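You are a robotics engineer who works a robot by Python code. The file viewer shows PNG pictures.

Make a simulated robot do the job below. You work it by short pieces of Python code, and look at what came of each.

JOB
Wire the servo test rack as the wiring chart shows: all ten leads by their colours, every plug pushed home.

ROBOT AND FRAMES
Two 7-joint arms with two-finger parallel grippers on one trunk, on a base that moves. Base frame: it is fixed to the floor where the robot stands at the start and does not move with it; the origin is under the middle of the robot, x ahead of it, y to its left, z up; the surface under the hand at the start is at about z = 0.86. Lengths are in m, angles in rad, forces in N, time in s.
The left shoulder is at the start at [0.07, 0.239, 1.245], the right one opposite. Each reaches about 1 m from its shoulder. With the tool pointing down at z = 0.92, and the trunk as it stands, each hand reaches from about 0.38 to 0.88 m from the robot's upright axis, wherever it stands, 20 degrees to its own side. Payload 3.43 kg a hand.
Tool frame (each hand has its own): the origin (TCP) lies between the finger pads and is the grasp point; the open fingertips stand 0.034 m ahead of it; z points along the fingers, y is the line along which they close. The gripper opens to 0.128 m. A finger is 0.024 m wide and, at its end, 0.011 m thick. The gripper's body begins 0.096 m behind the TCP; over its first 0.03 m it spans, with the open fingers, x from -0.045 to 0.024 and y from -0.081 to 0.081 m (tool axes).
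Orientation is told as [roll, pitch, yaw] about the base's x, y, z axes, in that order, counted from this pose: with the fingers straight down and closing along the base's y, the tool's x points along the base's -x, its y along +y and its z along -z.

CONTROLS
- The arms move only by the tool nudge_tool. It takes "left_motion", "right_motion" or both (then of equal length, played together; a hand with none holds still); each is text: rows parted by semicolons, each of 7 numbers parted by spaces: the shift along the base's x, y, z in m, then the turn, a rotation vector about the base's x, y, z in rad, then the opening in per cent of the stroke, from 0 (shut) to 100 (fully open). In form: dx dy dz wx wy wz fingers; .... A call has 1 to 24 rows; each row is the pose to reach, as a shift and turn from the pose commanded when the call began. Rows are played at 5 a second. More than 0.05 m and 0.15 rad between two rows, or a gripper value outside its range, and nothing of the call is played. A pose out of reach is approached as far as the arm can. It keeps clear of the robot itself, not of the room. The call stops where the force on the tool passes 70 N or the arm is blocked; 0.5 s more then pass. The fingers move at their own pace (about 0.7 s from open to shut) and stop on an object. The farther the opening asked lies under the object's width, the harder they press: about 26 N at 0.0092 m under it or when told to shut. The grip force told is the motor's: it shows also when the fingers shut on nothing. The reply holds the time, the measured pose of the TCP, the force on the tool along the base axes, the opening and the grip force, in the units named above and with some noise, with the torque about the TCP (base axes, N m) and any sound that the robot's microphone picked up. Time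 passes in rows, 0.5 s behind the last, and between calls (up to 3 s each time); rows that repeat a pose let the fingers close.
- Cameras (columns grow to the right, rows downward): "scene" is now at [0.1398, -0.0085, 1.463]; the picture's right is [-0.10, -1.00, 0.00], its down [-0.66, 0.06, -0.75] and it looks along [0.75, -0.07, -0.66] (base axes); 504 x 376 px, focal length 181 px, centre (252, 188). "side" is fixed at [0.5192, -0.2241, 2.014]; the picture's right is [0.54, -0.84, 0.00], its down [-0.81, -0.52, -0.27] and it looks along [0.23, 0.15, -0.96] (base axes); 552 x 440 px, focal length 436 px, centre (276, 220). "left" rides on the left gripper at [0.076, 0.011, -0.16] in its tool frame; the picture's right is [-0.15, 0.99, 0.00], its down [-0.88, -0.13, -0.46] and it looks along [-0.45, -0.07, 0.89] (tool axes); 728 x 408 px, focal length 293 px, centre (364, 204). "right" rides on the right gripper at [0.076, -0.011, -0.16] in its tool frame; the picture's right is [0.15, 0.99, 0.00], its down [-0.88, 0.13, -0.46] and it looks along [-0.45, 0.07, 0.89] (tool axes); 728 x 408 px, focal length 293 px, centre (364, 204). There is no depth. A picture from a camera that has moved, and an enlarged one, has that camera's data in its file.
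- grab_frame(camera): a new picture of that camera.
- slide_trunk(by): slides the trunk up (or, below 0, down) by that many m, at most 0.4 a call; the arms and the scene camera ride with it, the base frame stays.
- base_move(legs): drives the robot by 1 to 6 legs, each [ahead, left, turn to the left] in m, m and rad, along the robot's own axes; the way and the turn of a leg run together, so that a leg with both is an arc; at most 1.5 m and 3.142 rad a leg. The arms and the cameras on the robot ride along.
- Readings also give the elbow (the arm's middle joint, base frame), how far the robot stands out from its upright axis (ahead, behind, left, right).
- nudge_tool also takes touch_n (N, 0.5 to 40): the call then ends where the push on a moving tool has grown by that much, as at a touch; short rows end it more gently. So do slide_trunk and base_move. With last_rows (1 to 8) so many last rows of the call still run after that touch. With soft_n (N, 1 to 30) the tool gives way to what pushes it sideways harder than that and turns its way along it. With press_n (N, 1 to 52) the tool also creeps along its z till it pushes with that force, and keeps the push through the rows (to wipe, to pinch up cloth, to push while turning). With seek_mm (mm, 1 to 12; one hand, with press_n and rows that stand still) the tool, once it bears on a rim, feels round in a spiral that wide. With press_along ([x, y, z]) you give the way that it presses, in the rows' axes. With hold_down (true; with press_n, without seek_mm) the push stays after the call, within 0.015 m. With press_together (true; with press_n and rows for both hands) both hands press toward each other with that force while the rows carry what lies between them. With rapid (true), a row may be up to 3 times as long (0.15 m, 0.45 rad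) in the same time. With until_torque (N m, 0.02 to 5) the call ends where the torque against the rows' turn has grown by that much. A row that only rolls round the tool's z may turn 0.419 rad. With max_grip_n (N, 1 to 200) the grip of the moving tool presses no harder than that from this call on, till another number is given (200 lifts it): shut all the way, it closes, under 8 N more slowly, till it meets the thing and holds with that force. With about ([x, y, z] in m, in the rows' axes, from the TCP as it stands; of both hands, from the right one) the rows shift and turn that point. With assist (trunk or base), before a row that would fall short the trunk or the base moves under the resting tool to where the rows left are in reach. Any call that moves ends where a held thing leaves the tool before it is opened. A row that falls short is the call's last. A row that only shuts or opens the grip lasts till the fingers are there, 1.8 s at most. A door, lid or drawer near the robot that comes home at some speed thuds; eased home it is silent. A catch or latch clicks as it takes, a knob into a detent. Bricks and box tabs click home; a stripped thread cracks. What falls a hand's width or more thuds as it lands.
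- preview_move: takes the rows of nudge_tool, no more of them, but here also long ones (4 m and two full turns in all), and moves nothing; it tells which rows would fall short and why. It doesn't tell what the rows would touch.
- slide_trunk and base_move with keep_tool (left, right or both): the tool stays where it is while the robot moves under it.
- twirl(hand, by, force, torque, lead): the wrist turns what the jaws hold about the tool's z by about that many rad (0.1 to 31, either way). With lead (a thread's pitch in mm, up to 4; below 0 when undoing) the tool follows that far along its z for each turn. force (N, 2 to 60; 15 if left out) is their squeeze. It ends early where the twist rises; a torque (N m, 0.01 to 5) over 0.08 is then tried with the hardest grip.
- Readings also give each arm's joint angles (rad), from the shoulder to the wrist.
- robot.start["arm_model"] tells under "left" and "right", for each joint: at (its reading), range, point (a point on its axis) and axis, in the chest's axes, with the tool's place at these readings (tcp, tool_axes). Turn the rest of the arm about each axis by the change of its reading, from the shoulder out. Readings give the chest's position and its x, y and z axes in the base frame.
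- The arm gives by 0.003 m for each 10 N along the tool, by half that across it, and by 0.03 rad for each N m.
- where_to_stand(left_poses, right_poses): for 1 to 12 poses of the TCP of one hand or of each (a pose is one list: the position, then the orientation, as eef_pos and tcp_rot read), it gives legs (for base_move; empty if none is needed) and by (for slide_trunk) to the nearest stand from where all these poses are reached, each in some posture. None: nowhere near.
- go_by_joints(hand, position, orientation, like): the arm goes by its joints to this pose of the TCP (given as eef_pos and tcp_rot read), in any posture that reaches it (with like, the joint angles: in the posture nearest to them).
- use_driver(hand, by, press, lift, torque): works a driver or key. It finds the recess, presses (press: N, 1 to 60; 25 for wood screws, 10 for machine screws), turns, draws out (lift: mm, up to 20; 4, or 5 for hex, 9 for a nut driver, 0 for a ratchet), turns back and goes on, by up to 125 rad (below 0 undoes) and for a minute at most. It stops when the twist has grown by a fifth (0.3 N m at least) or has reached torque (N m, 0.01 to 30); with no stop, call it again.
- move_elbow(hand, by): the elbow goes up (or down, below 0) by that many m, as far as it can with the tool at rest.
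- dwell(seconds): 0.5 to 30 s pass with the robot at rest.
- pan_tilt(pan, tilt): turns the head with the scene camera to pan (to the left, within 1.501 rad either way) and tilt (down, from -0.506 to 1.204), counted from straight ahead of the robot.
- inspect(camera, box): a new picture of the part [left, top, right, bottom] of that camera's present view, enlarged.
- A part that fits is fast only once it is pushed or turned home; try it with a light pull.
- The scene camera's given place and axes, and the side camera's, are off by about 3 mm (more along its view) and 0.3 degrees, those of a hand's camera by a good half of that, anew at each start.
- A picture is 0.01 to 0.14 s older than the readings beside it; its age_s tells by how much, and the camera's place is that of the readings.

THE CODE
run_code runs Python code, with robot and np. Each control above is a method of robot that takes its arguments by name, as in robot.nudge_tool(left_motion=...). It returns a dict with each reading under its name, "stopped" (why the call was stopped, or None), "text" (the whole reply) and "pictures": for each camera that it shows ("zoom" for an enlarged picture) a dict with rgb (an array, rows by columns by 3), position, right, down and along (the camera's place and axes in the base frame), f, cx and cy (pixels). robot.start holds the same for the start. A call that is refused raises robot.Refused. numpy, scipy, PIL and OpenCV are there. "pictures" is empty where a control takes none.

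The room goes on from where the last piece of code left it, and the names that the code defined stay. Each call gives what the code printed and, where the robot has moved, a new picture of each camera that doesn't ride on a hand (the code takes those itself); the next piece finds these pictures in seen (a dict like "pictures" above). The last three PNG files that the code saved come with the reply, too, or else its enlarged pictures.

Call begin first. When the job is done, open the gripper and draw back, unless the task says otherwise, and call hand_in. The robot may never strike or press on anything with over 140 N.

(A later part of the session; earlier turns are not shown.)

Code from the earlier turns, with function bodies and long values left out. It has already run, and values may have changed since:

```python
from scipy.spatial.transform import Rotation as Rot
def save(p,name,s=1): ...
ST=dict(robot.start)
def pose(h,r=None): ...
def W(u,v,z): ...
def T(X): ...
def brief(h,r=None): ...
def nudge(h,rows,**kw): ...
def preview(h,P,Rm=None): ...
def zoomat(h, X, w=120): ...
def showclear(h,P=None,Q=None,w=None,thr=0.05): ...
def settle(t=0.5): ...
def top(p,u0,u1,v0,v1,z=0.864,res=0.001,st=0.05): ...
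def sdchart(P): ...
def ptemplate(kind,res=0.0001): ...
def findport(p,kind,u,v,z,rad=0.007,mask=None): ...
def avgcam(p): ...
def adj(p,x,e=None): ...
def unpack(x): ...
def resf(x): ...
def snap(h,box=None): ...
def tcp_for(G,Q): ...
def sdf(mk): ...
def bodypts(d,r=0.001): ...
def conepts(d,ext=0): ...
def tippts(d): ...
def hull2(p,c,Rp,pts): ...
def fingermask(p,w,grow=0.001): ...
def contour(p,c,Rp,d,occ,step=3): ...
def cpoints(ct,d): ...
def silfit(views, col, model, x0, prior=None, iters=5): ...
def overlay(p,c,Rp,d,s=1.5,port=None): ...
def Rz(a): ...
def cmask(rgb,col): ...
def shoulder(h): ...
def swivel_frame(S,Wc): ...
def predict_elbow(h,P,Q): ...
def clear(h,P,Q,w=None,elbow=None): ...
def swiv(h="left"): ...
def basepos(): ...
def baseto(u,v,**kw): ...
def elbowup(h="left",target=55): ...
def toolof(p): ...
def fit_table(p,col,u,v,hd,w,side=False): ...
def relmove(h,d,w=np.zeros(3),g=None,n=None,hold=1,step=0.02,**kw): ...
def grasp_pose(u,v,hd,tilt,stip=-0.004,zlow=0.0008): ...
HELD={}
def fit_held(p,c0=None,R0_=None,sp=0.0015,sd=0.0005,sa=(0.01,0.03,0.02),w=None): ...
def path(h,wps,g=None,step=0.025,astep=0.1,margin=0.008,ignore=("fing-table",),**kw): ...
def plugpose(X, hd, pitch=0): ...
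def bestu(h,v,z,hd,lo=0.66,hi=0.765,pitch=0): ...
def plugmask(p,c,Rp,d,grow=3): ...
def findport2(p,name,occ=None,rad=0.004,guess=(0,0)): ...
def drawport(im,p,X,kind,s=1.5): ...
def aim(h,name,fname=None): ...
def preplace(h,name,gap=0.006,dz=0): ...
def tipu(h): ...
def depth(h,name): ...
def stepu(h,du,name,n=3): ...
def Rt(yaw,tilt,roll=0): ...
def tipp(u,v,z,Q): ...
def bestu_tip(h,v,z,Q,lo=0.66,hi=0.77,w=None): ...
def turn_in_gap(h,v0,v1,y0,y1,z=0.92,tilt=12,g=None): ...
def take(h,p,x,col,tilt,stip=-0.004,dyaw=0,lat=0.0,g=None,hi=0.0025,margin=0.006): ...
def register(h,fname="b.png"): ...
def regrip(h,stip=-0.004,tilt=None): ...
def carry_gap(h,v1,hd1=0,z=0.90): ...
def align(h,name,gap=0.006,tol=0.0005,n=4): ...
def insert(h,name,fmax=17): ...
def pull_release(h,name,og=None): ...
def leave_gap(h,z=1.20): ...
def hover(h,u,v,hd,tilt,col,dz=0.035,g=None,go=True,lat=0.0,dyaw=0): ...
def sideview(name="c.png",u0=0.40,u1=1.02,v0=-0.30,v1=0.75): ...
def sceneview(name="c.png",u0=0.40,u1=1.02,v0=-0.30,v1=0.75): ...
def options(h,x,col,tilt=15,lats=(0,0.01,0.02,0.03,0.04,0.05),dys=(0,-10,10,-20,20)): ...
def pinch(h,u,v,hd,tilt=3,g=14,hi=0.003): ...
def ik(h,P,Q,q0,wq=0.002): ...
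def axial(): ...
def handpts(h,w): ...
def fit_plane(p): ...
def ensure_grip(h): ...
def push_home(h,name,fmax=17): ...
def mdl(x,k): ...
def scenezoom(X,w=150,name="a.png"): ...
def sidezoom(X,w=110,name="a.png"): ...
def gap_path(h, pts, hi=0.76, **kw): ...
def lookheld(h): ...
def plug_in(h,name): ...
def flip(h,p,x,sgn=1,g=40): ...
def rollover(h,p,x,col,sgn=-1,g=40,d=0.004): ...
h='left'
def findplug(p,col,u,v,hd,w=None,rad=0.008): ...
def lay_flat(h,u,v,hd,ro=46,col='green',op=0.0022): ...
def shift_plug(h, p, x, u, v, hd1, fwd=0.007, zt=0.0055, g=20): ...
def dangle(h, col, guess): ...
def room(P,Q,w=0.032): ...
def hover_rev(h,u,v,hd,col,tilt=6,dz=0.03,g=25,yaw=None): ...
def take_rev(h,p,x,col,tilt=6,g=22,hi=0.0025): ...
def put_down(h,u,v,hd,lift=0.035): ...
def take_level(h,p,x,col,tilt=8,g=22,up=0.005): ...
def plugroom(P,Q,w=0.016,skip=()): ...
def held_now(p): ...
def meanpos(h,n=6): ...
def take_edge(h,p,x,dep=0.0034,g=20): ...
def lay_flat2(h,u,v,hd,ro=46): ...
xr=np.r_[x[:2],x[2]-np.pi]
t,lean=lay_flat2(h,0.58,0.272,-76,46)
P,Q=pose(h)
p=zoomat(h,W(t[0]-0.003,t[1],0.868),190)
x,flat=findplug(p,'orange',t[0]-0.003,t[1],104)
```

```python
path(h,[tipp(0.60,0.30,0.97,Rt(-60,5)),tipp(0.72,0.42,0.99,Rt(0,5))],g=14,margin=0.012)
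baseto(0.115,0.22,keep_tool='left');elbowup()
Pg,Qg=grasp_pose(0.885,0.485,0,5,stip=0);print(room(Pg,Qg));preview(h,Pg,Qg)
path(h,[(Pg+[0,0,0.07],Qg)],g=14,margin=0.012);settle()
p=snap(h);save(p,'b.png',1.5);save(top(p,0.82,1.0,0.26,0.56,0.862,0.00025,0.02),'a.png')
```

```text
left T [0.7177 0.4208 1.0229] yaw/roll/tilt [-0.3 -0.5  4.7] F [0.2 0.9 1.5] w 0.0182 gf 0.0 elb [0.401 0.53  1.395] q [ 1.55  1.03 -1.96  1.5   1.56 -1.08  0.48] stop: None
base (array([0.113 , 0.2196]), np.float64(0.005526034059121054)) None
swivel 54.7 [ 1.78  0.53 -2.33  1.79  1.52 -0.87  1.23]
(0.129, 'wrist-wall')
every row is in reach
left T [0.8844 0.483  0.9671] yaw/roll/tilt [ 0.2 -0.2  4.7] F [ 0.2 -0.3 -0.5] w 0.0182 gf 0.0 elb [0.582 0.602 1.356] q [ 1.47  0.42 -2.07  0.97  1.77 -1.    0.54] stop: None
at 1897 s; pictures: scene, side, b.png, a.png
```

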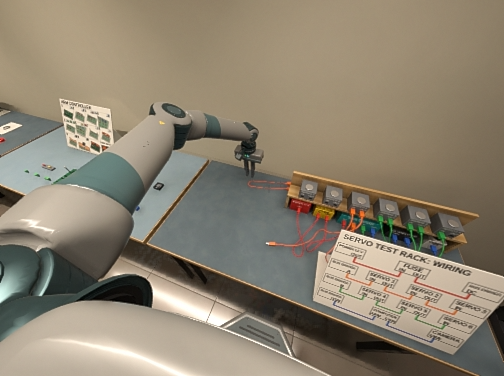

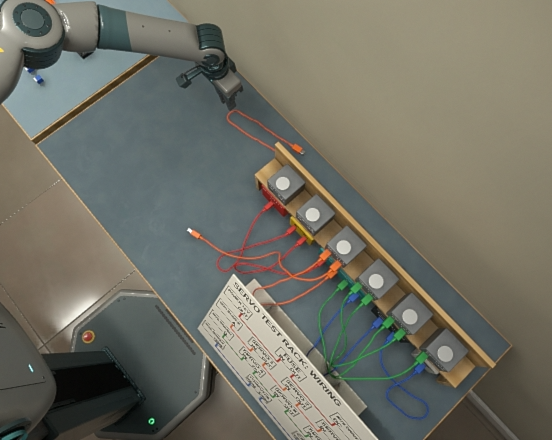

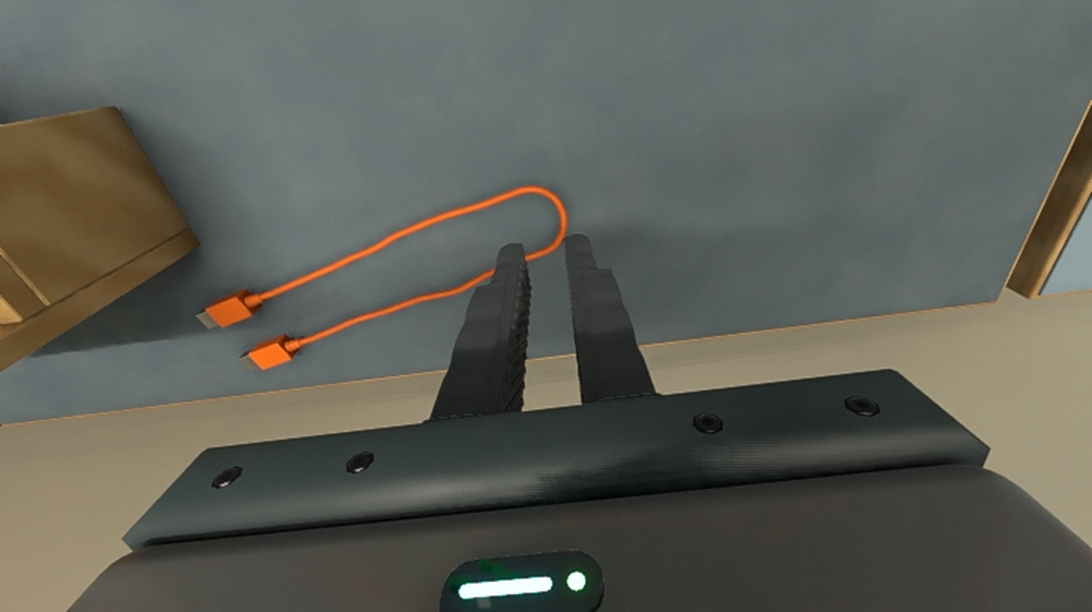

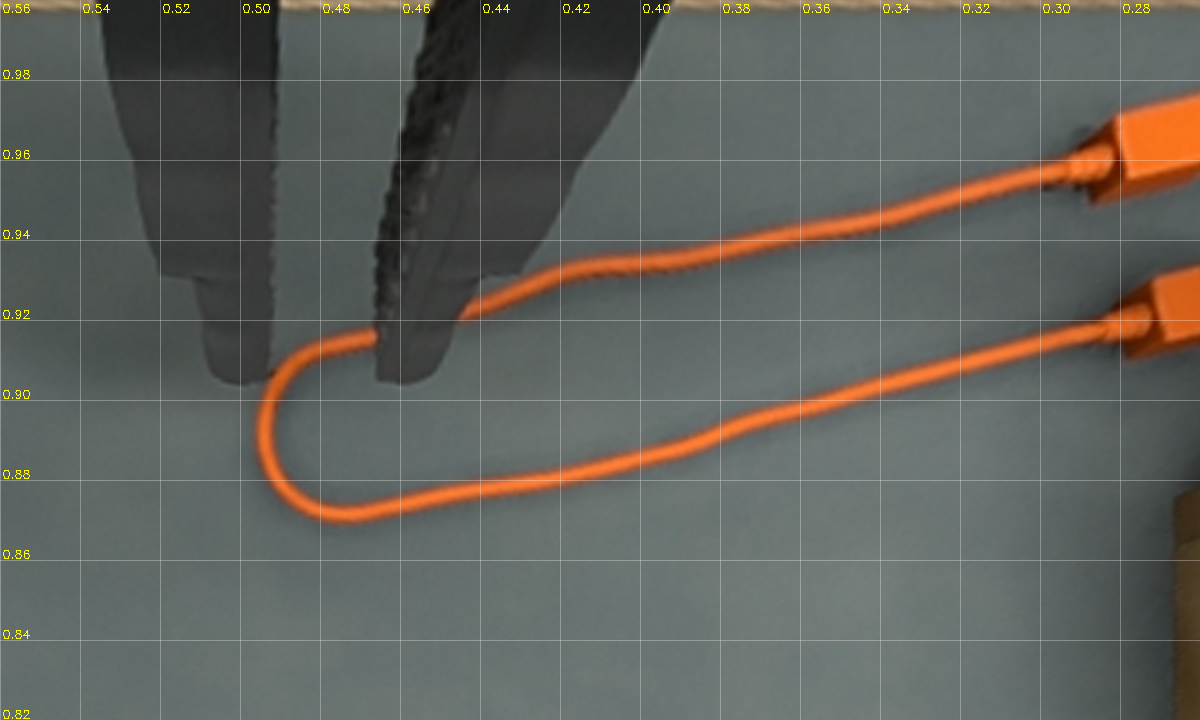

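```python
pinch(h,0.892,0.4925,5,tilt=3,g=13)
assert ST[h+"_gripper_width"]>0.001
z=0.866
path(h,[tipp(0.892,0.4925,z,Rt(5,3)),tipp(0.865,0.60,z,Rt(15,3)),tipp(0.82,0.655,z,Rt(35,3)),tipp(0.74,0.665,z,Rt(55,3)),tipp(0.64,0.63,z,Rt(75,3)),tipp(0.56,0.57,z,Rt(90,3)),tipp(0.50,0.52,z,Rt(95,3))],margin=0.012,step=0.012)
relmove(h,[0,0,-0.003]);nudge(h,[[0,0,0,0,0,0,13]]*2+[[0,0,0.015,0,0,0,13],[0,0,0.04,0,0,0,13]])
path(h,[tipp(0.56,0.45,1.0,Rt(30,3))],margin=0.012)
save(snap(h),'a.png',1.5);z=sideview('c.png',v0=-0.1,v1=0.76)
```

```text
left T [0.8893 0.4935 0.9207] yaw/roll/tilt [4.8 0.1 3. ] F [ 0.3  0.6 -0.4] w 0.0169 gf 0.0 elb [0.583 0.577 1.31 ] q [ 1.36  0.36 -2.03  0.76  1.8  -1.01  0.49] stop: None
  | stopped in row 12 (left hand): the force on the tool changed by as much as was asked; the commanded pose now lies on the row's line, as far along as the tool got
touch dz mm 0.2
left T [0.8867 0.4931 0.8958] yaw/roll/tilt [4.9 0.2 3. ] F [-0.1  0.8 -0.4] w 0.0027 gf 26.6 elb [0.583 0.563 1.29 ] q [ 1.31  0.32 -2.    0.68  1.79 -1.    0.44] stop: None
left T [0.4996 0.5196 0.9001] yaw/roll/tilt [95.1  0.3  3. ] F [ 0.  -0.1 -0.4] w 0.0033 gf 26.3 elb [0.408 0.799 1.289] q [ 1.09  1.   -1.88  2.17  0.9  -1.23  3.02] stop: None
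left T [0.5596 0.4485 1.0335] yaw/roll/tilt [30.2  0.3  2.9] F [-1.  -0.1 -0.4] w 0.0161 gf 0.2 elb [0.479 0.761 1.365] q [ 1.43  0.86 -1.86  2.27  1.18 -1.36  2.  ] stop: None
at 1922 s; pictures: scene, side, a.png, c.png
```

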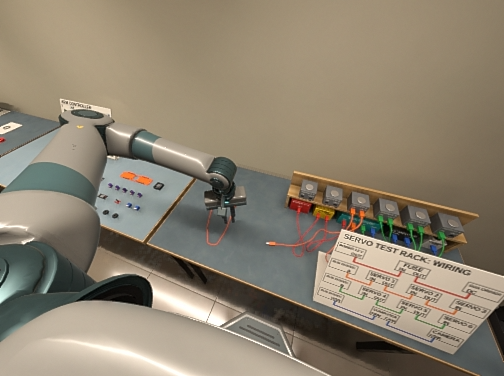

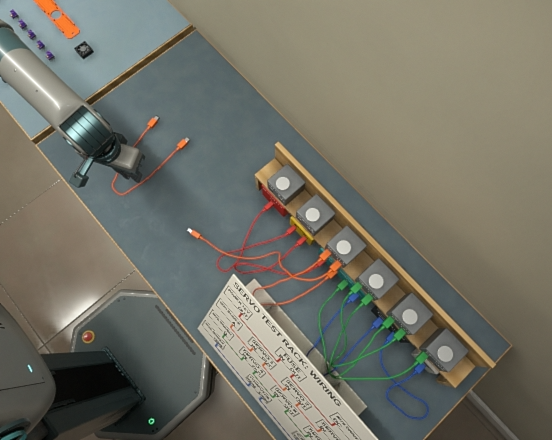

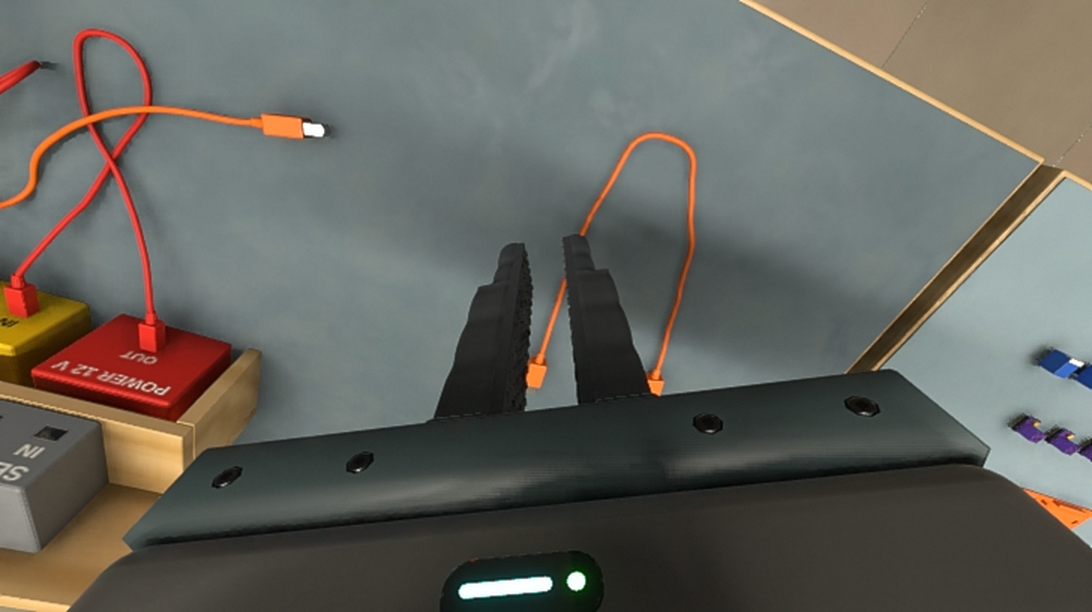

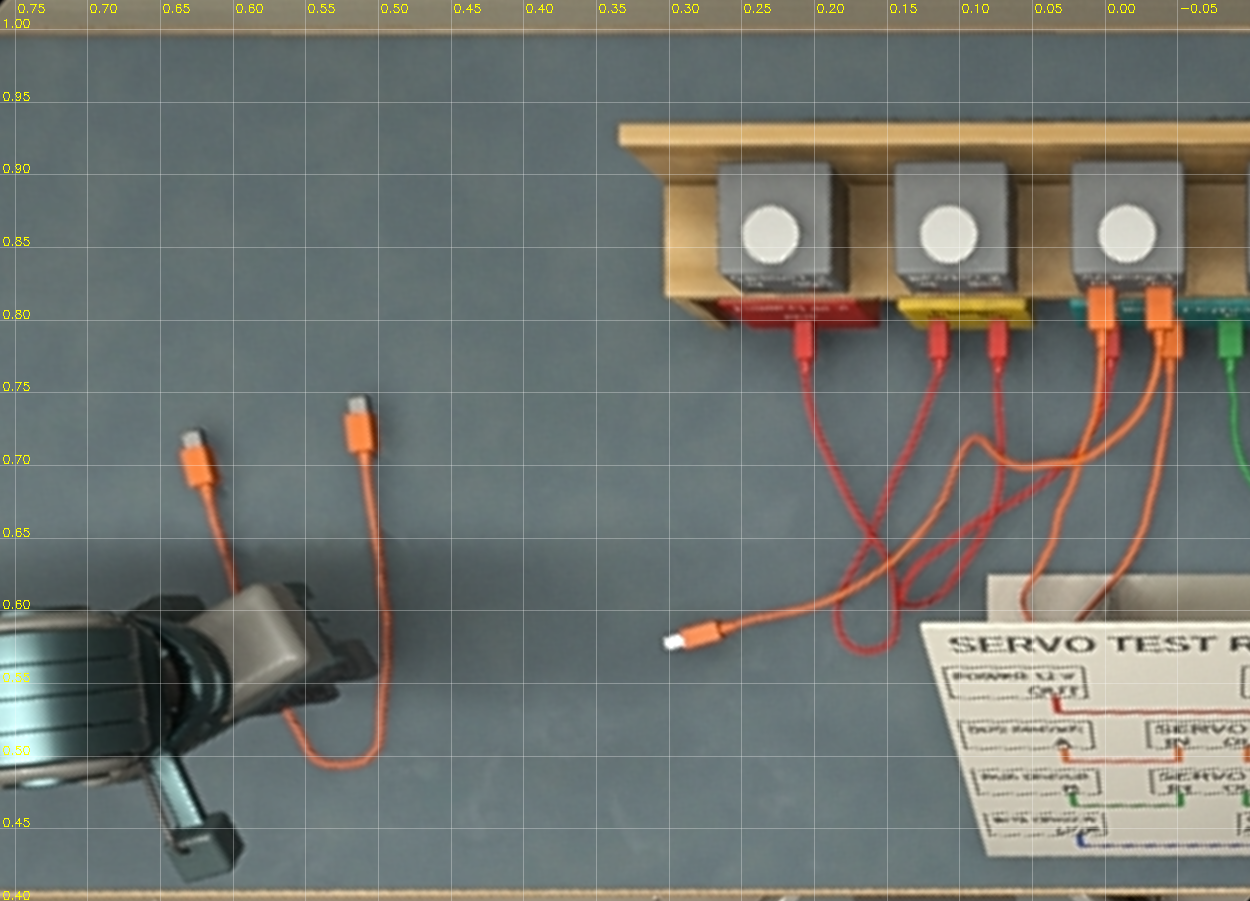

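```python
def fetch(h,u,v,hd,col,tilt=8,level=False,g=22):
    Pg,Qg=grasp_pose(u,v,hd,tilt);P,Q=pose(h);t=T(P+0.034*Q[:,2])
    path(h,[tipp(u,v,max(0.93,min(t[2],0.97)),Qg),(Pg+[0,0,0.033],Qg)],g=max(g,24),margin=0.008);settle()
    p=zoomat(h,W(u,v,0.866),160);x,flat=findplug(p,col,u,v,hd);assert flat
    if level: take_level(h,p,x,col,tilt,g=g)
    else: take(h,p,x,col,tilt,g=g)
    assert HELD['q']>0.6;print('axial',round(axial(),4));return x
baseto(0.10,0.12,keep_tool='left');elbowup()
x=fetch(h,0.722,0.505,3,'orange')
path(h,[plugpose((x[0],x[1],0.88),np.degrees(x[2])),plugpose((0.715,0.42,0.88),-10),plugpose((0.70,0.345,0.88),-20)],step=0.012)
put_down(h,0.70,0.345,-20)
s=snap('side');z=sideview('c.png',v0=-0.1,v1=0.76)
x=fetch(h,0.70,0.615,15,'orange')
path(h,[plugpose((x[0],x[1],0.88),np.degrees(x[2])),plugpose((0.72,0.52,0.88),5),plugpose((0.725,0.415,0.88),0)],step=0.012)
put_down(h,0.725,0.415,0)
path(h,[tipp(0.72,0.38,1.0,Rt(-10,0))]);settle()
p=snap(h);save(p,'a.png',1.5);save(top(p,0.48,0.80,0.1,0.56,0.866,0.0004,0.02),'b.png');z=sideview('c.png',v0=-0.1,v1=0.76)
```

```text
base (array([0.102 , 0.1204]), np.float64(-0.00047396594087895094)) None
swivel 54.8 [ 1.9   0.92 -2.5   2.2   1.25 -0.94  1.84]
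left T [0.7142 0.5038 0.9295] yaw/roll/tilt [3.1 0.1 8. ] F [-0.1  0.3 -0.4] w 0.0314 gf 0.1 elb [0.469 0.66  1.374] q [ 1.49  0.86 -2.18  1.59  1.34 -0.81  0.93] stop: None
flat [0.7226 0.5055] 6.3 q 1.0
side [0.7207 0.5065] 9.2 q 0.41
  | stopped in row 10 (left hand): the force on the tool changed by as much as was asked; the commanded pose now lies on the row's line, as far along as the tool got
touch dz mm -0.4
left T [0.7124 0.5041 0.8964] yaw/roll/tilt [ 6.  -0.1  7.9] F [ 0.8  0.2 -0.1] w 0.0148 gf 25.9 elb [0.471 0.655 1.355] q [ 1.42  0.83 -2.17  1.53  1.32 -0.78  0.98] stop: None
along its axis mm [1.38 0.24] q 0.87
in hand: shift mm (plug axes) [-0.05  0.22  0.05] turn deg [ 0.  -0.6 -0.2] q 0.87
axial 0.0054
left T [0.6915 0.3485 0.9088] yaw/roll/tilt [-19.8  -0.1   7.8] F [ 0.4 -0.5 -0.3] w 0.0148 gf 26.0 elb [0.521 0.591 1.352] q [ 1.43  0.64 -2.15  1.69  1.2  -0.84  0.9 ] stop: None
left T [0.6918 0.3482 0.9019] yaw/roll/tilt [-20.3   0.1   8.1] F [ 0.1  1.  -0.8] w 0.0148 gf 25.5 elb [0.523 0.589 1.349] q [ 1.44  0.64 -2.18  1.69  1.19 -0.82  0.91] stop: None
  | stopped in row 5 (left hand): the force on the tool changed by as much as was asked; the commanded pose now lies on the row's line, as far along as the tool got
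set down at [0.7004 0.3448 0.866 ]
left T [0.6907 0.6139 0.9289] yaw/roll/tilt [15.2  0.3  8. ] F [-0.1  0.9  1. ] w 0.031 gf 0.0 elb [0.409 0.711 1.37 ] q [ 1.43  1.03 -2.1   1.52  1.38 -0.83  0.88] stop: None
flat [0.7004 0.6152] 29.9 q 1.0
side [0.6983 0.6156] 33.0 q 0.42
  | stopped in row 10 (left hand): the force on the tool changed by as much as was asked; the commanded pose now lies on the row's line, as far along as the tool got
touch dz mm -0.3
left T [0.6925 0.6118 0.8959] yaw/roll/tilt [29.8  0.1  7.6] F [-0.9 -0.4  0.4] w 0.0148 gf 25.8 elb [0.425 0.693 1.346] q [ 1.38  0.98 -2.1   1.46  1.36 -0.81  1.15] stop: None
along its axis mm [1.14 0.24] q 0.85
in hand: shift mm (plug axes) [-0.09  0.27  0.07] turn deg [-0.  -0.8 -0. ] q 0.87
axial 0.0051
left T [0.7153 0.4162 0.9111] yaw/roll/tilt [0.2 0.1 8.1] F [-0.2  0.   0. ] w 0.0148 gf 26.3 elb [0.497 0.623 1.349] q [ 1.4   0.73 -2.09  1.61  1.23 -0.88  1.07] stop: None
left T [0.716  0.414  0.9023] yaw/roll/tilt [-0.4  0.1  8.2] F [0.  0.9 0.7] w 0.0148 gf 26.1 elb [0.501 0.621 1.341] q [ 1.39  0.72 -2.09  1.6   1.22 -0.87  1.06] stop: None
  | stopped in row 5 (left hand): the force on the tool changed by as much as was asked; the commanded pose now lies on the row's line, as far along as the tool got
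set down at [0.7263 0.4151 0.8664]
left T [0.7202 0.3799 1.0354] yaw/roll/tilt [-9.9 -0.1 -0. ] F [ 0.2 -0.3 -0.4] w 0.0277 gf 0.0 elb [0.513 0.611 1.412] q [ 1.6   0.71 -2.02  1.67  1.55 -1.14  0.79] stop: None
at 1963 s; pictures: scene, side, a.png, b.png, c.png
```

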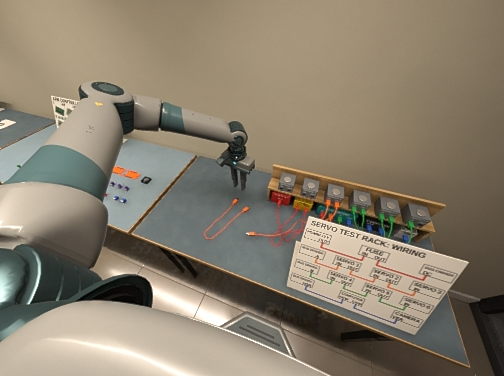

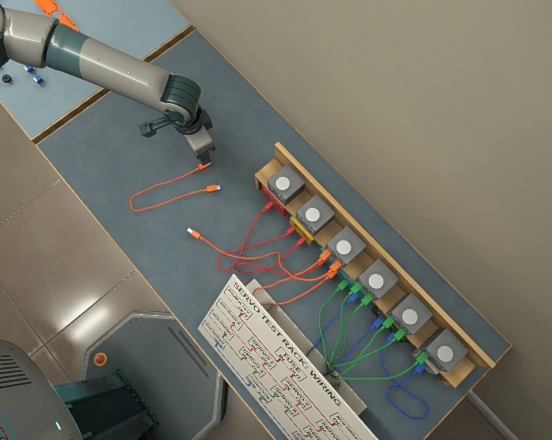

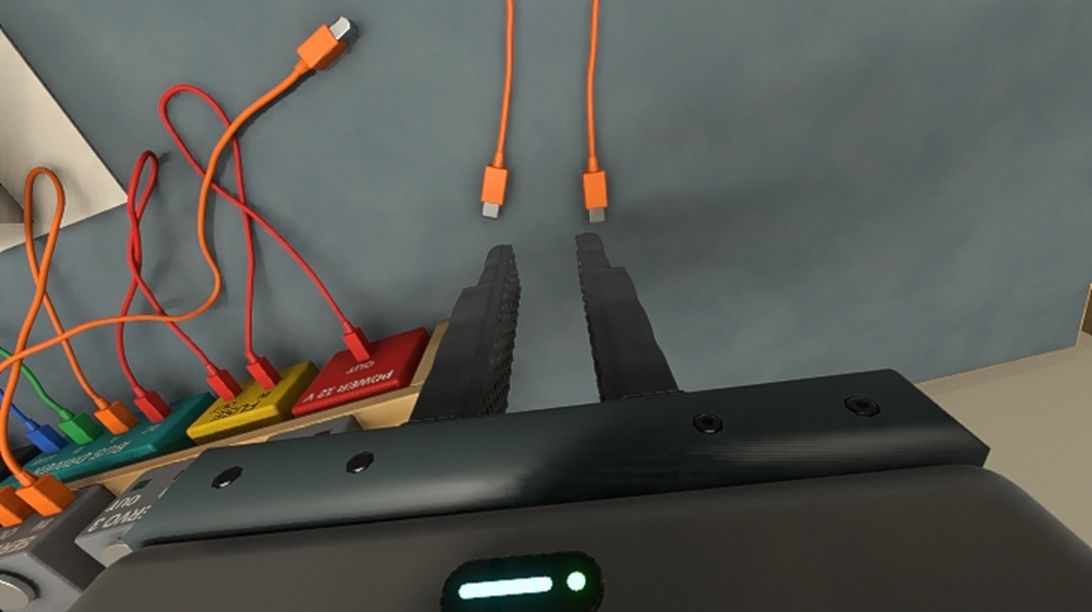

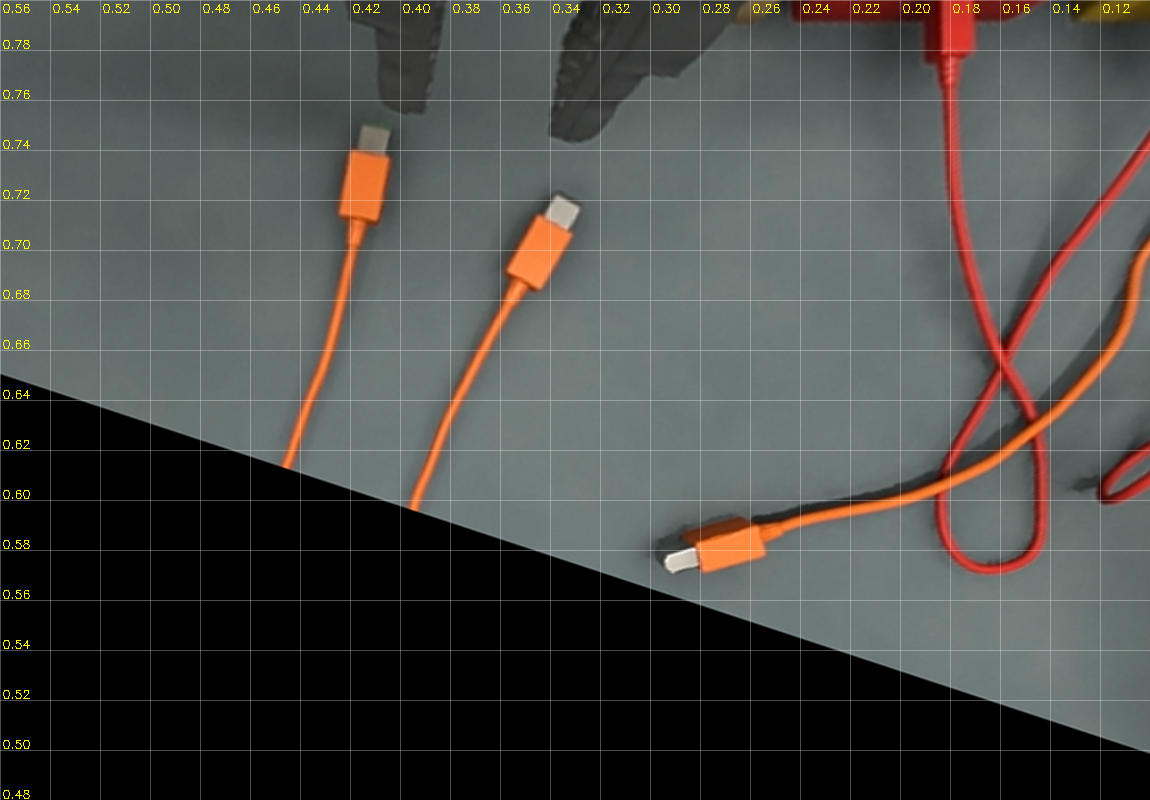

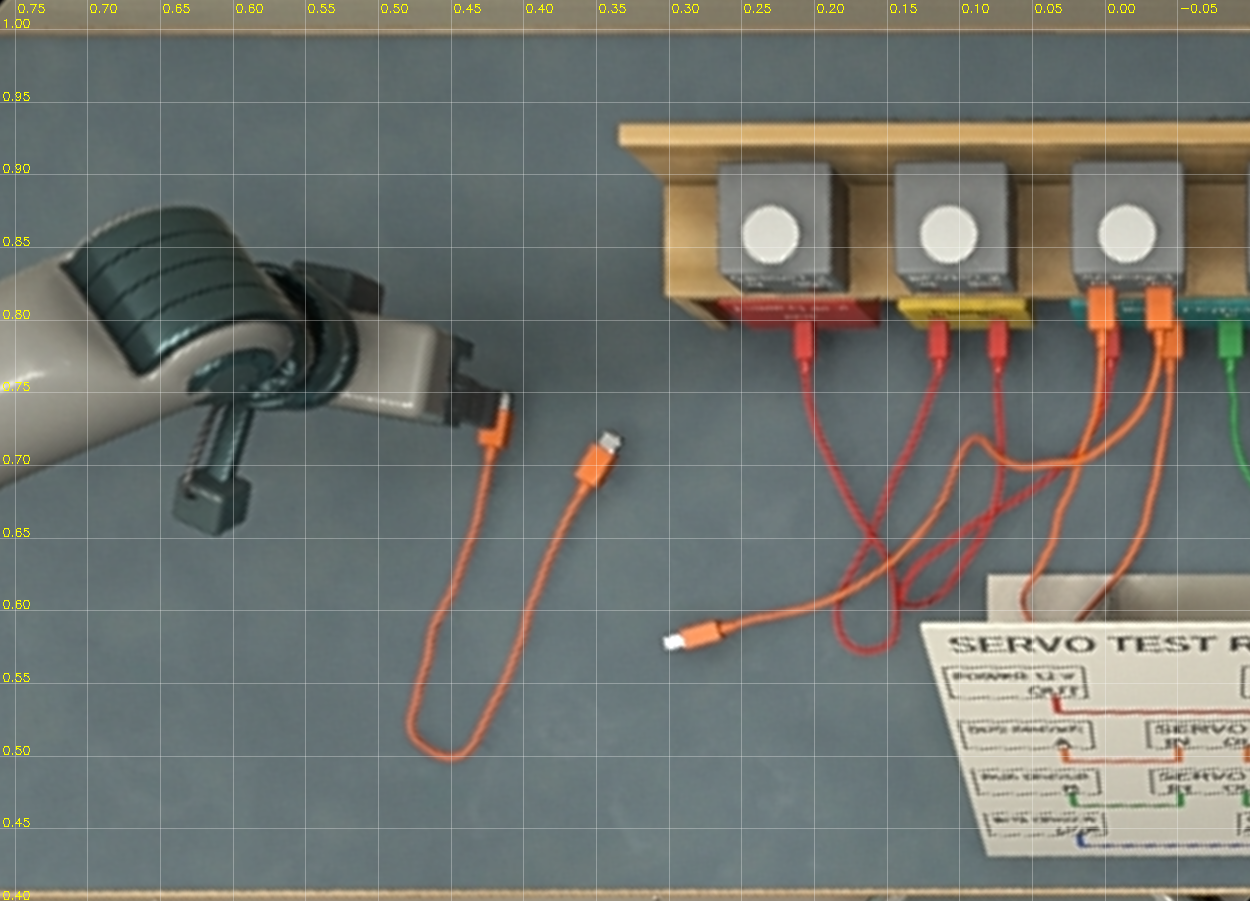

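```python
x=fetch(h,0.698,0.344,-28,'orange',level=True);assert 0.0018<axial()<0.007
path(h,[plugpose((x[0],x[1],0.90),np.degrees(x[2])),plugpose((0.73,0.28,0.99),-15),plugpose((0.745,0.19,1.01),0)],margin=0.012,step=0.015)
baseto(0.11,0.02,keep_tool='left');elbowup()
path(h,[plugpose((0.752,0.10,1.0),0)],margin=0.012,step=0.012)
path(h,[preplace(h,'S3I',0.009)],step=0.01);showclear(h,thr=0.04)
e=align(h,'S3I',gap=0.008,tol=0.0007)
save(snap(h),'c.png',1.5)
```

```text
left T [0.6906 0.3461 0.9298] yaw/roll/tilt [-28.   -0.1   7.8] F [-0.3 -0.1 -0.3] w 0.031 gf 0.0 elb [0.513 0.605 1.35 ] q [ 1.43  0.68 -2.07  1.73  1.23 -0.9   0.71] stop: None
flat [0.6988 0.3457] -30.1 q 0.99
side [0.6967 0.3455] -33.1 q 0.29
at 4.4 None
left T [0.6914 0.3508 0.9008] yaw/roll/tilt [-30.    0.1   8.2] F [1.1 0.1 2. ] w 0.0157 gf 3.7 elb [0.515 0.6   1.335] q [ 1.39  0.67 -2.09  1.68  1.2  -0.85  0.68] stop: None
  dz 4.7 F 4.7
  dz 3.5 F 4.1
  dz 2.3 F 6.3
  dz -0.2 F 3.5
left T [0.6911 0.3506 0.8959] yaw/roll/tilt [-30.    0.2   8.1] F [ 0.6 -0.   3.1] w 0.0149 gf 26.1 elb [0.517 0.597 1.328] q [ 1.38  0.66 -2.09  1.67  1.2  -0.85  0.68] stop: None
along its axis mm [-0.48  0.14] q 0.97
in hand: shift mm (plug axes) [-0.05  0.23  0.06] turn deg [-0.  -0.4  0.2] q 1.0
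axial 0.0035
left T [0.7368 0.1908 1.04  ] yaw/roll/tilt [-0.3  0.1  7.8] F [0.4 0.5 0.3] w 0.0149 gf 26.0 elb [0.581 0.486 1.398] q [ 1.54  0.37 -1.93  1.64  1.36 -1.17  1.33] stop: None
base (array([0.1082, 0.016 ]), np.float64(0.0015260340591210508)) None
swivel 55.2 [ 1.77  0.47 -2.31  1.74  1.49 -0.86  1.28]
left T [0.7457 0.1012 1.0292] yaw/roll/tilt [-0.3  0.1  7.8] F [-0.4  0.1  0.2] w 0.0149 gf 25.7 elb [0.592 0.371 1.437] q [ 1.66  0.33 -2.14  1.64  1.47 -0.99  1.35] stop: None
left T [0.7506 0.0967 1.0127] yaw/roll/tilt [ 0.1 -0.1  8.4] F [ 0.1  0.2 -1.2] w 0.0149 gf 25.8 elb [0.593 0.362 1.424] q [ 1.63  0.31 -2.14  1.61  1.44 -0.98  1.36] stop: None
  clear: {'fing-rack': 0.026}
in hand: shift mm (plug axes) [-0.1   0.24  0.07] turn deg [-0.1 -0.5  0.2] q 0.97
S3I port-tip mm [10.13  0.4   0.04] seen vs map [-1.   0.6] score 42 yaw/pitch/roll [ 0.1 -0.6 -0.1]
at 1988 s; pictures: scene, side, b.png, a.png, c.png
```

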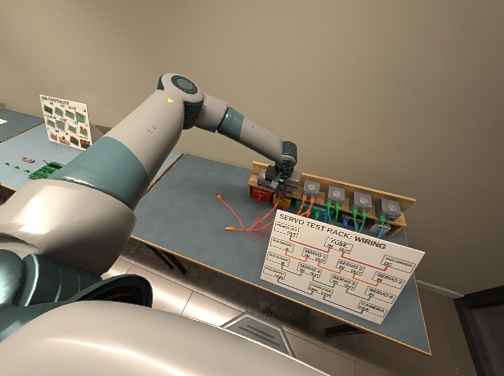

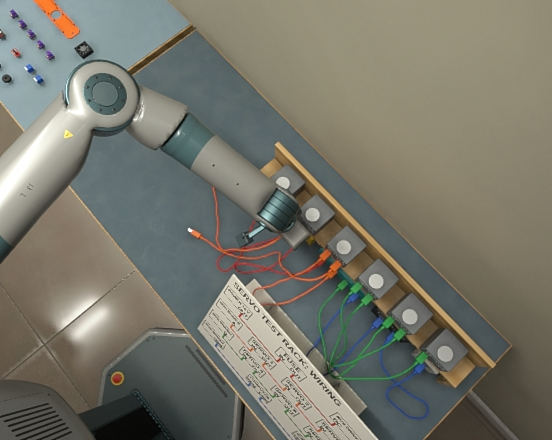

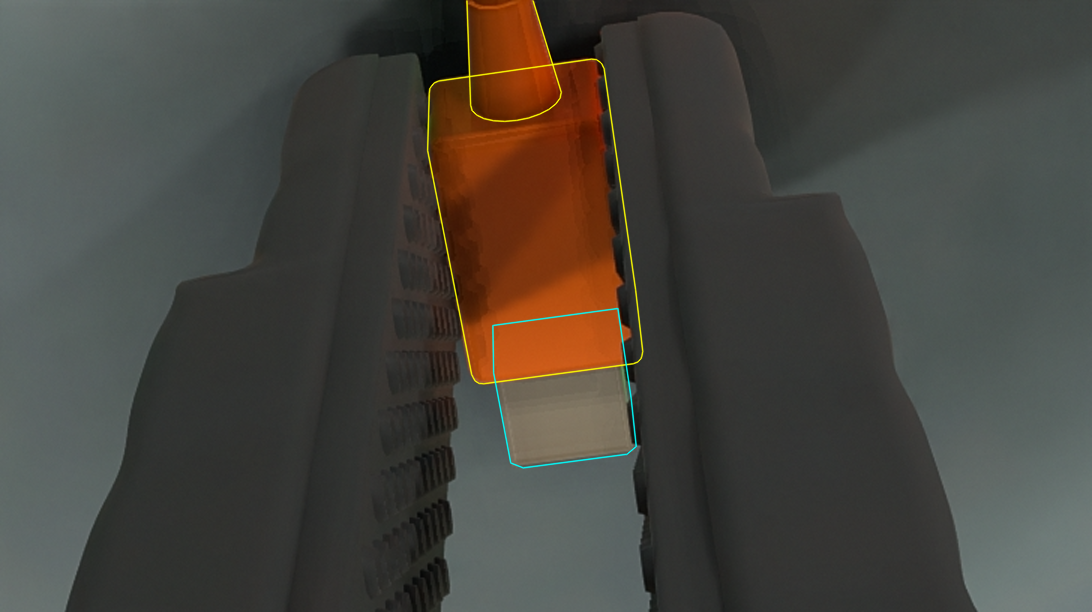

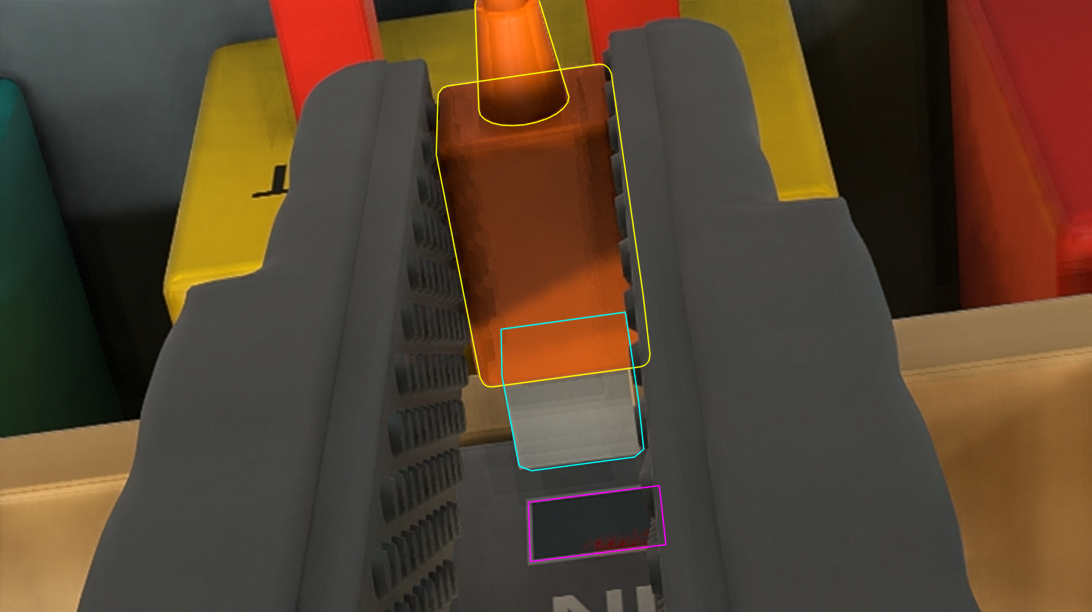

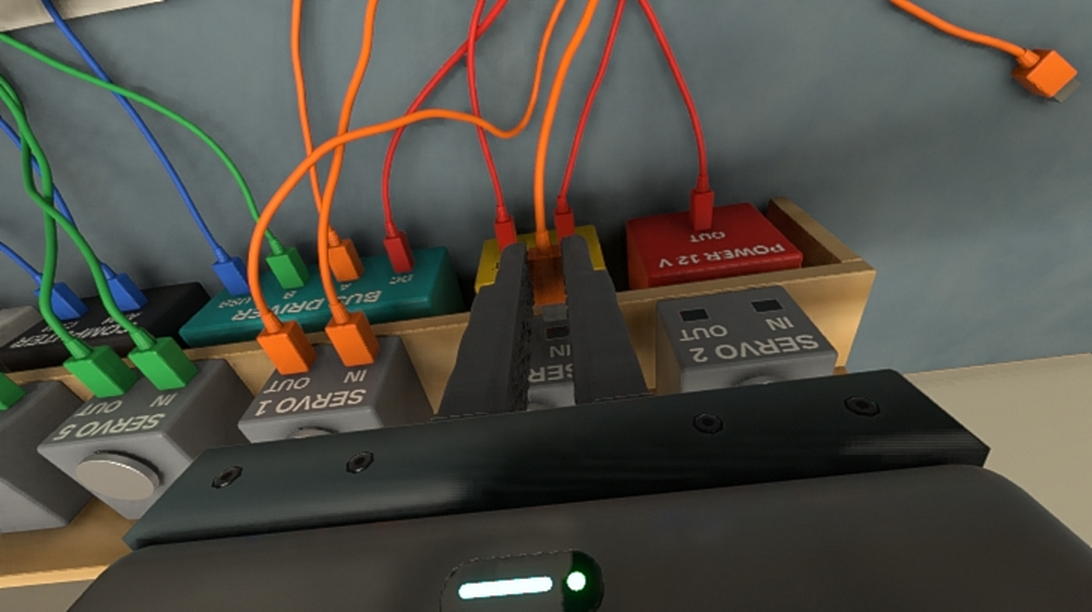

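```python
ok=insert(h,'S3I') and pull_release(h,'S3I');print(ok)
if ok:
    path(h,[tipp(0.745,0.10,1.06,Rt(0,8)),tipp(0.73,0.36,1.02,Rt(0,0))],margin=0.012);settle()
    p=snap(h);save(p,'a.png',1.5);save(top(p,0.55,0.80,0.1,0.50,0.866,0.00035,0.02),'c.png')
```

```text
first stop: depth 5.2 F [-3.1  0.2  0.1]
  du 0.0015 depth 5.3 F [-4.5 -1.   1.1]
  du 0.0015 depth 5.8 F [-5.4  0.5  0.3]
  du 0.0015 depth 6.7 F [-8.1  0.4  1.7]
  du 0.0015 depth 7.7 F [-9.6 -0.4  0.5]
  | heard: snap
  du 0.0015 depth 9.9 F [-7.4  0.3  1.4]
  du 0.0012 depth 10.4 F [-7.6  1.   1.1]
  du 0.0012 depth 11.5 F [-9.4  0.7  0.8]
  du 0.0012 depth 11.5 F [-10.4   1.6   2.1]
  du 0.0012 depth 11.6 F [-14.3   0.6   1.6]
  du -0.003 depth 11.5 F [-9.4  0.9  0.6]
  du -0.003 depth 11.5 F [-2.8 -0.4  0.1]
  du -0.0012 depth 11.6 F [0.1 0.  0.4]
  du -0.0012 depth 11.5 F [ 3.  -0.4 -1. ]
  du 0.001 depth 11.5 F [ 1.1  1.  -0.5]
pull test 11.6 11.5 True
True
left T [0.7294 0.3583 1.0554] yaw/roll/tilt [-0.5 -0.1 -0. ] F [-0.3 -0.3  0.8] w 0.0231 gf 0.1 elb [0.489 0.545 1.449] q [ 1.72  0.81 -2.16  1.64  1.65 -1.08  0.78] stop: None
at 2007 s; pictures: scene, side, b.png, a.png, c.png
```

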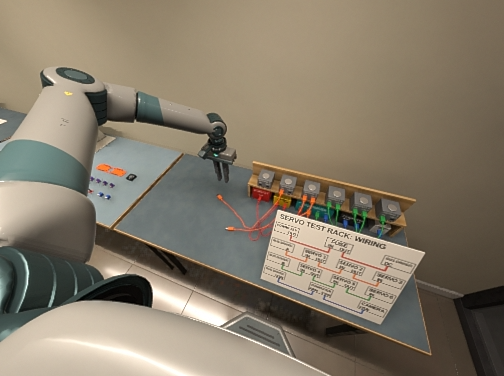

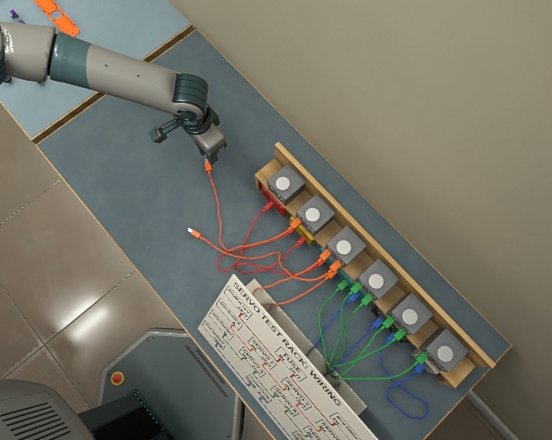

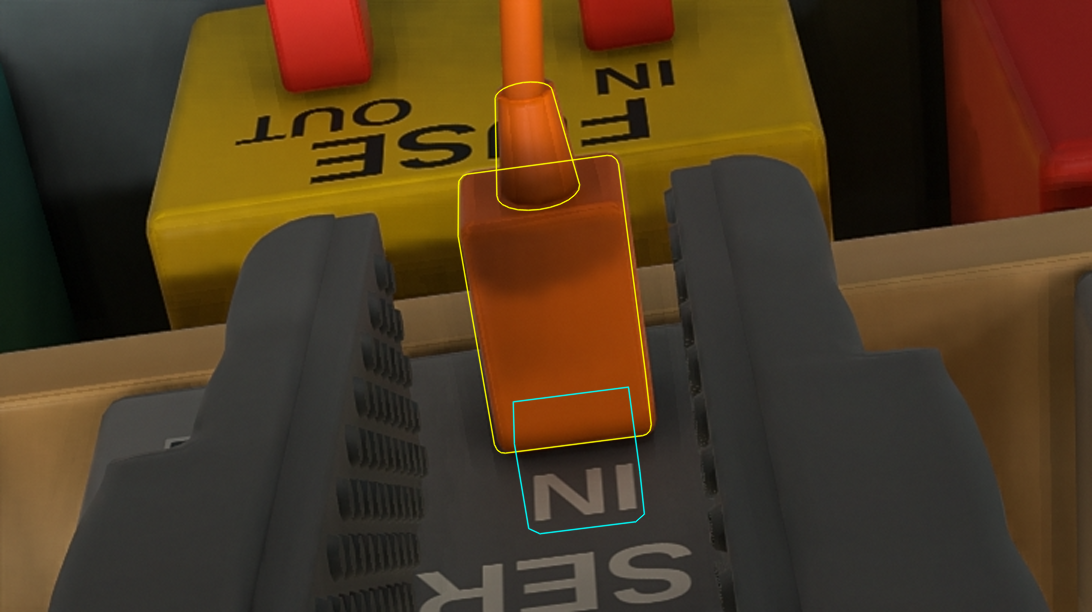

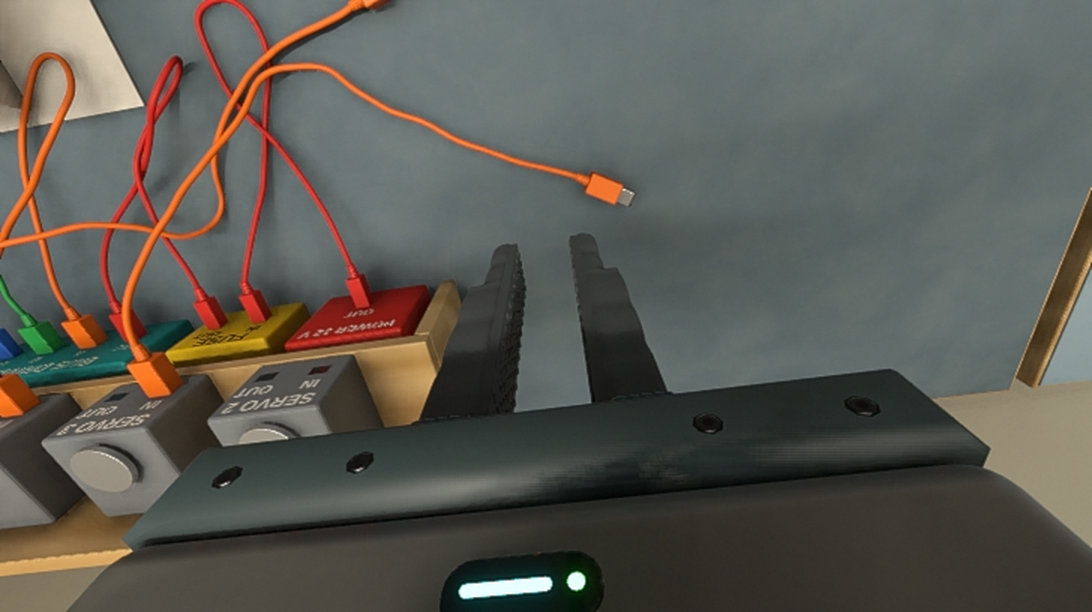

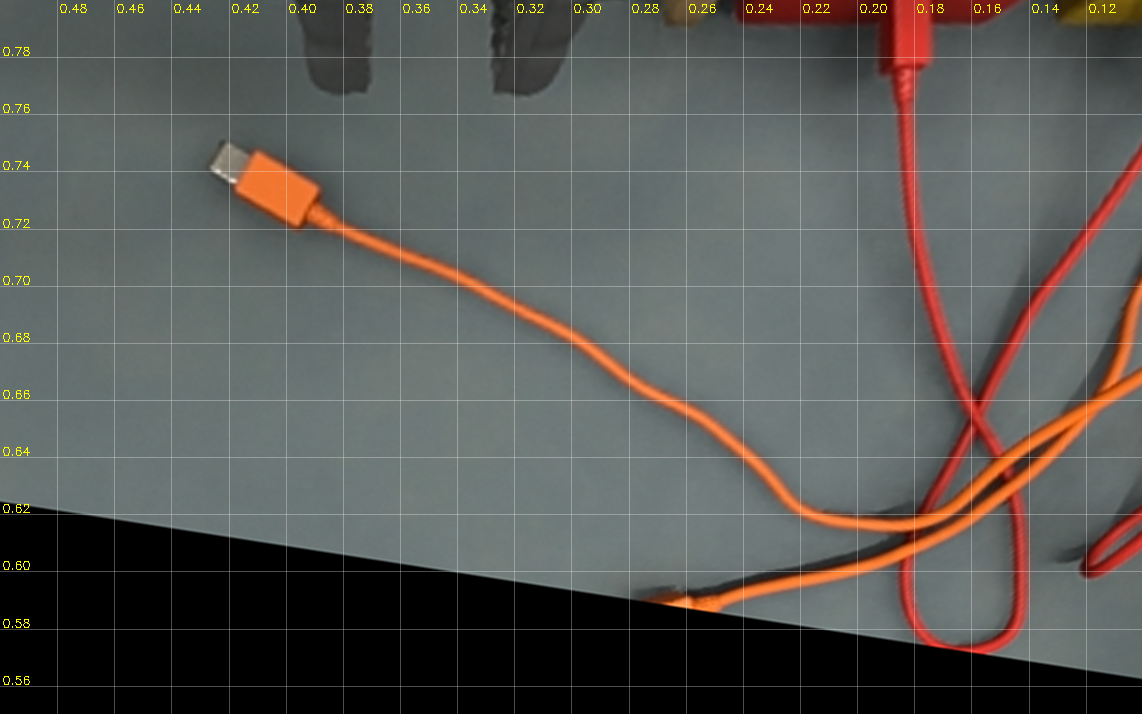

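```python
x=fetch(h,0.733,0.403,62,'orange',level=True);assert 0.0018<axial()<0.007
path(h,[plugpose((x[0],x[1],0.92),np.degrees(x[2])),plugpose((0.735,0.31,1.01),35),plugpose((0.745,0.20,1.02),0)],margin=0.012,step=0.015)
baseto(0.11,0.09,keep_tool='left');elbowup()
path(h,[plugpose((0.752,0.167,1.0),0)],margin=0.012,step=0.012)
path(h,[preplace(h,'S2O',0.009)],step=0.01);showclear(h,thr=0.04)
e=align(h,'S2O',gap=0.008,tol=0.0007)
save(snap(h),'c.png',1.5)
```

```text
left T [0.7301 0.3968 0.9267] yaw/roll/tilt [62.1 -0.4  7.9] F [ 0.2  0.3 -1.2] w 0.0313 gf 0.0 elb [0.5   0.537 1.362] q [ 1.45  0.78 -2.12  1.52  1.34 -0.97  1.97] stop: None
flat [0.7348 0.4014] 59.5 q 0.99
side [0.7328 0.4004] 62.5 q 0.38
at 3.8 None
left T [0.7294 0.3938 0.9009] yaw/roll/tilt [59.5  0.2  8.3] F [0.8 1.1 1.7] w 0.0156 gf 2.4 elb [0.503 0.527 1.345] q [ 1.4   0.75 -2.12  1.48  1.32 -0.95  1.93] stop: None
  dz 4.6 F 2.7
  dz 3.4 F 2.9
  dz 0.4 F 3.2
  dz -0.3 F 2.2
left T [0.7301 0.3949 0.8958] yaw/roll/tilt [59.4  0.3  8.2] F [1.6 0.6 1.9] w 0.0149 gf 24.4 elb [0.503 0.53  1.342] q [ 1.39  0.74 -2.12  1.46  1.32 -0.94  1.93] stop: None
along its axis mm [-0.71  0.13] q 0.91
in hand: shift mm (plug axes) [-0.06  0.23  0.04] turn deg [-0.  -0.6  0.3] q 0.97
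axial 0.0033
left T [0.7365 0.2004 1.0507] yaw/roll/tilt [-0.2 -0.1  8.1] F [-0.   0.4 -0.9] w 0.0149 gf 24.4 elb [0.55  0.467 1.435] q [ 1.65  0.58 -2.06  1.76  1.4  -1.06  1.24] stop: None
base (array([0.1069, 0.0923]), np.float64(-0.0014739659408789518)) None
swivel 55.8 [ 1.78  0.35 -2.26  1.72  1.52 -0.9   1.37]
left T [0.7447 0.1678 1.0312] yaw/roll/tilt [-0.2  0.1  8.1] F [-0.1 -0.3 -0.4] w 0.0149 gf 24.3 elb [0.597 0.429 1.452] q [ 1.69  0.3  -2.19  1.64  1.49 -0.94  1.38] stop: None
left T [0.751  0.1655 1.0115] yaw/roll/tilt [ 0.1 -0.1  8. ] F [-0.3  0.8  0. ] w 0.0149 gf 24.3 elb [0.598 0.425 1.435] q [ 1.65  0.28 -2.19  1.59  1.48 -0.93  1.37] stop: None
  clear: {'fing-rack': 0.025}
in hand: shift mm (plug axes) [-0.13  0.12  0.07] turn deg [-0.1 -0.8  0.2] q 1.0
S2O port-tip mm [10.13  0.55 -0.01] seen vs map [-0.8 -0.4] score 37 yaw/pitch/roll [ 0.2 -0.3 -0. ]
in hand: shift mm (plug axes) [-0.13  0.12  0.06] turn deg [-0.1 -0.8  0.2] q 1.0
S2O port-tip mm [8.15 0.51 0.34] seen vs map [-0.8  0.3] score 39 yaw/pitch/roll [ 0.2 -0.4 -0. ]
in hand: shift mm (plug axes) [-0.13  0.16  0.07] turn deg [-0.1 -0.8  0.3] q 1.0
S2O port-tip mm [ 8.15 -0.57 -0.27] seen vs map [-0.5 -1. ] score 36 yaw/pitch/roll [ 0.3 -0.3 -0.1]
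at 2036 s; pictures: scene, side, b.png, a.png, c.png
```

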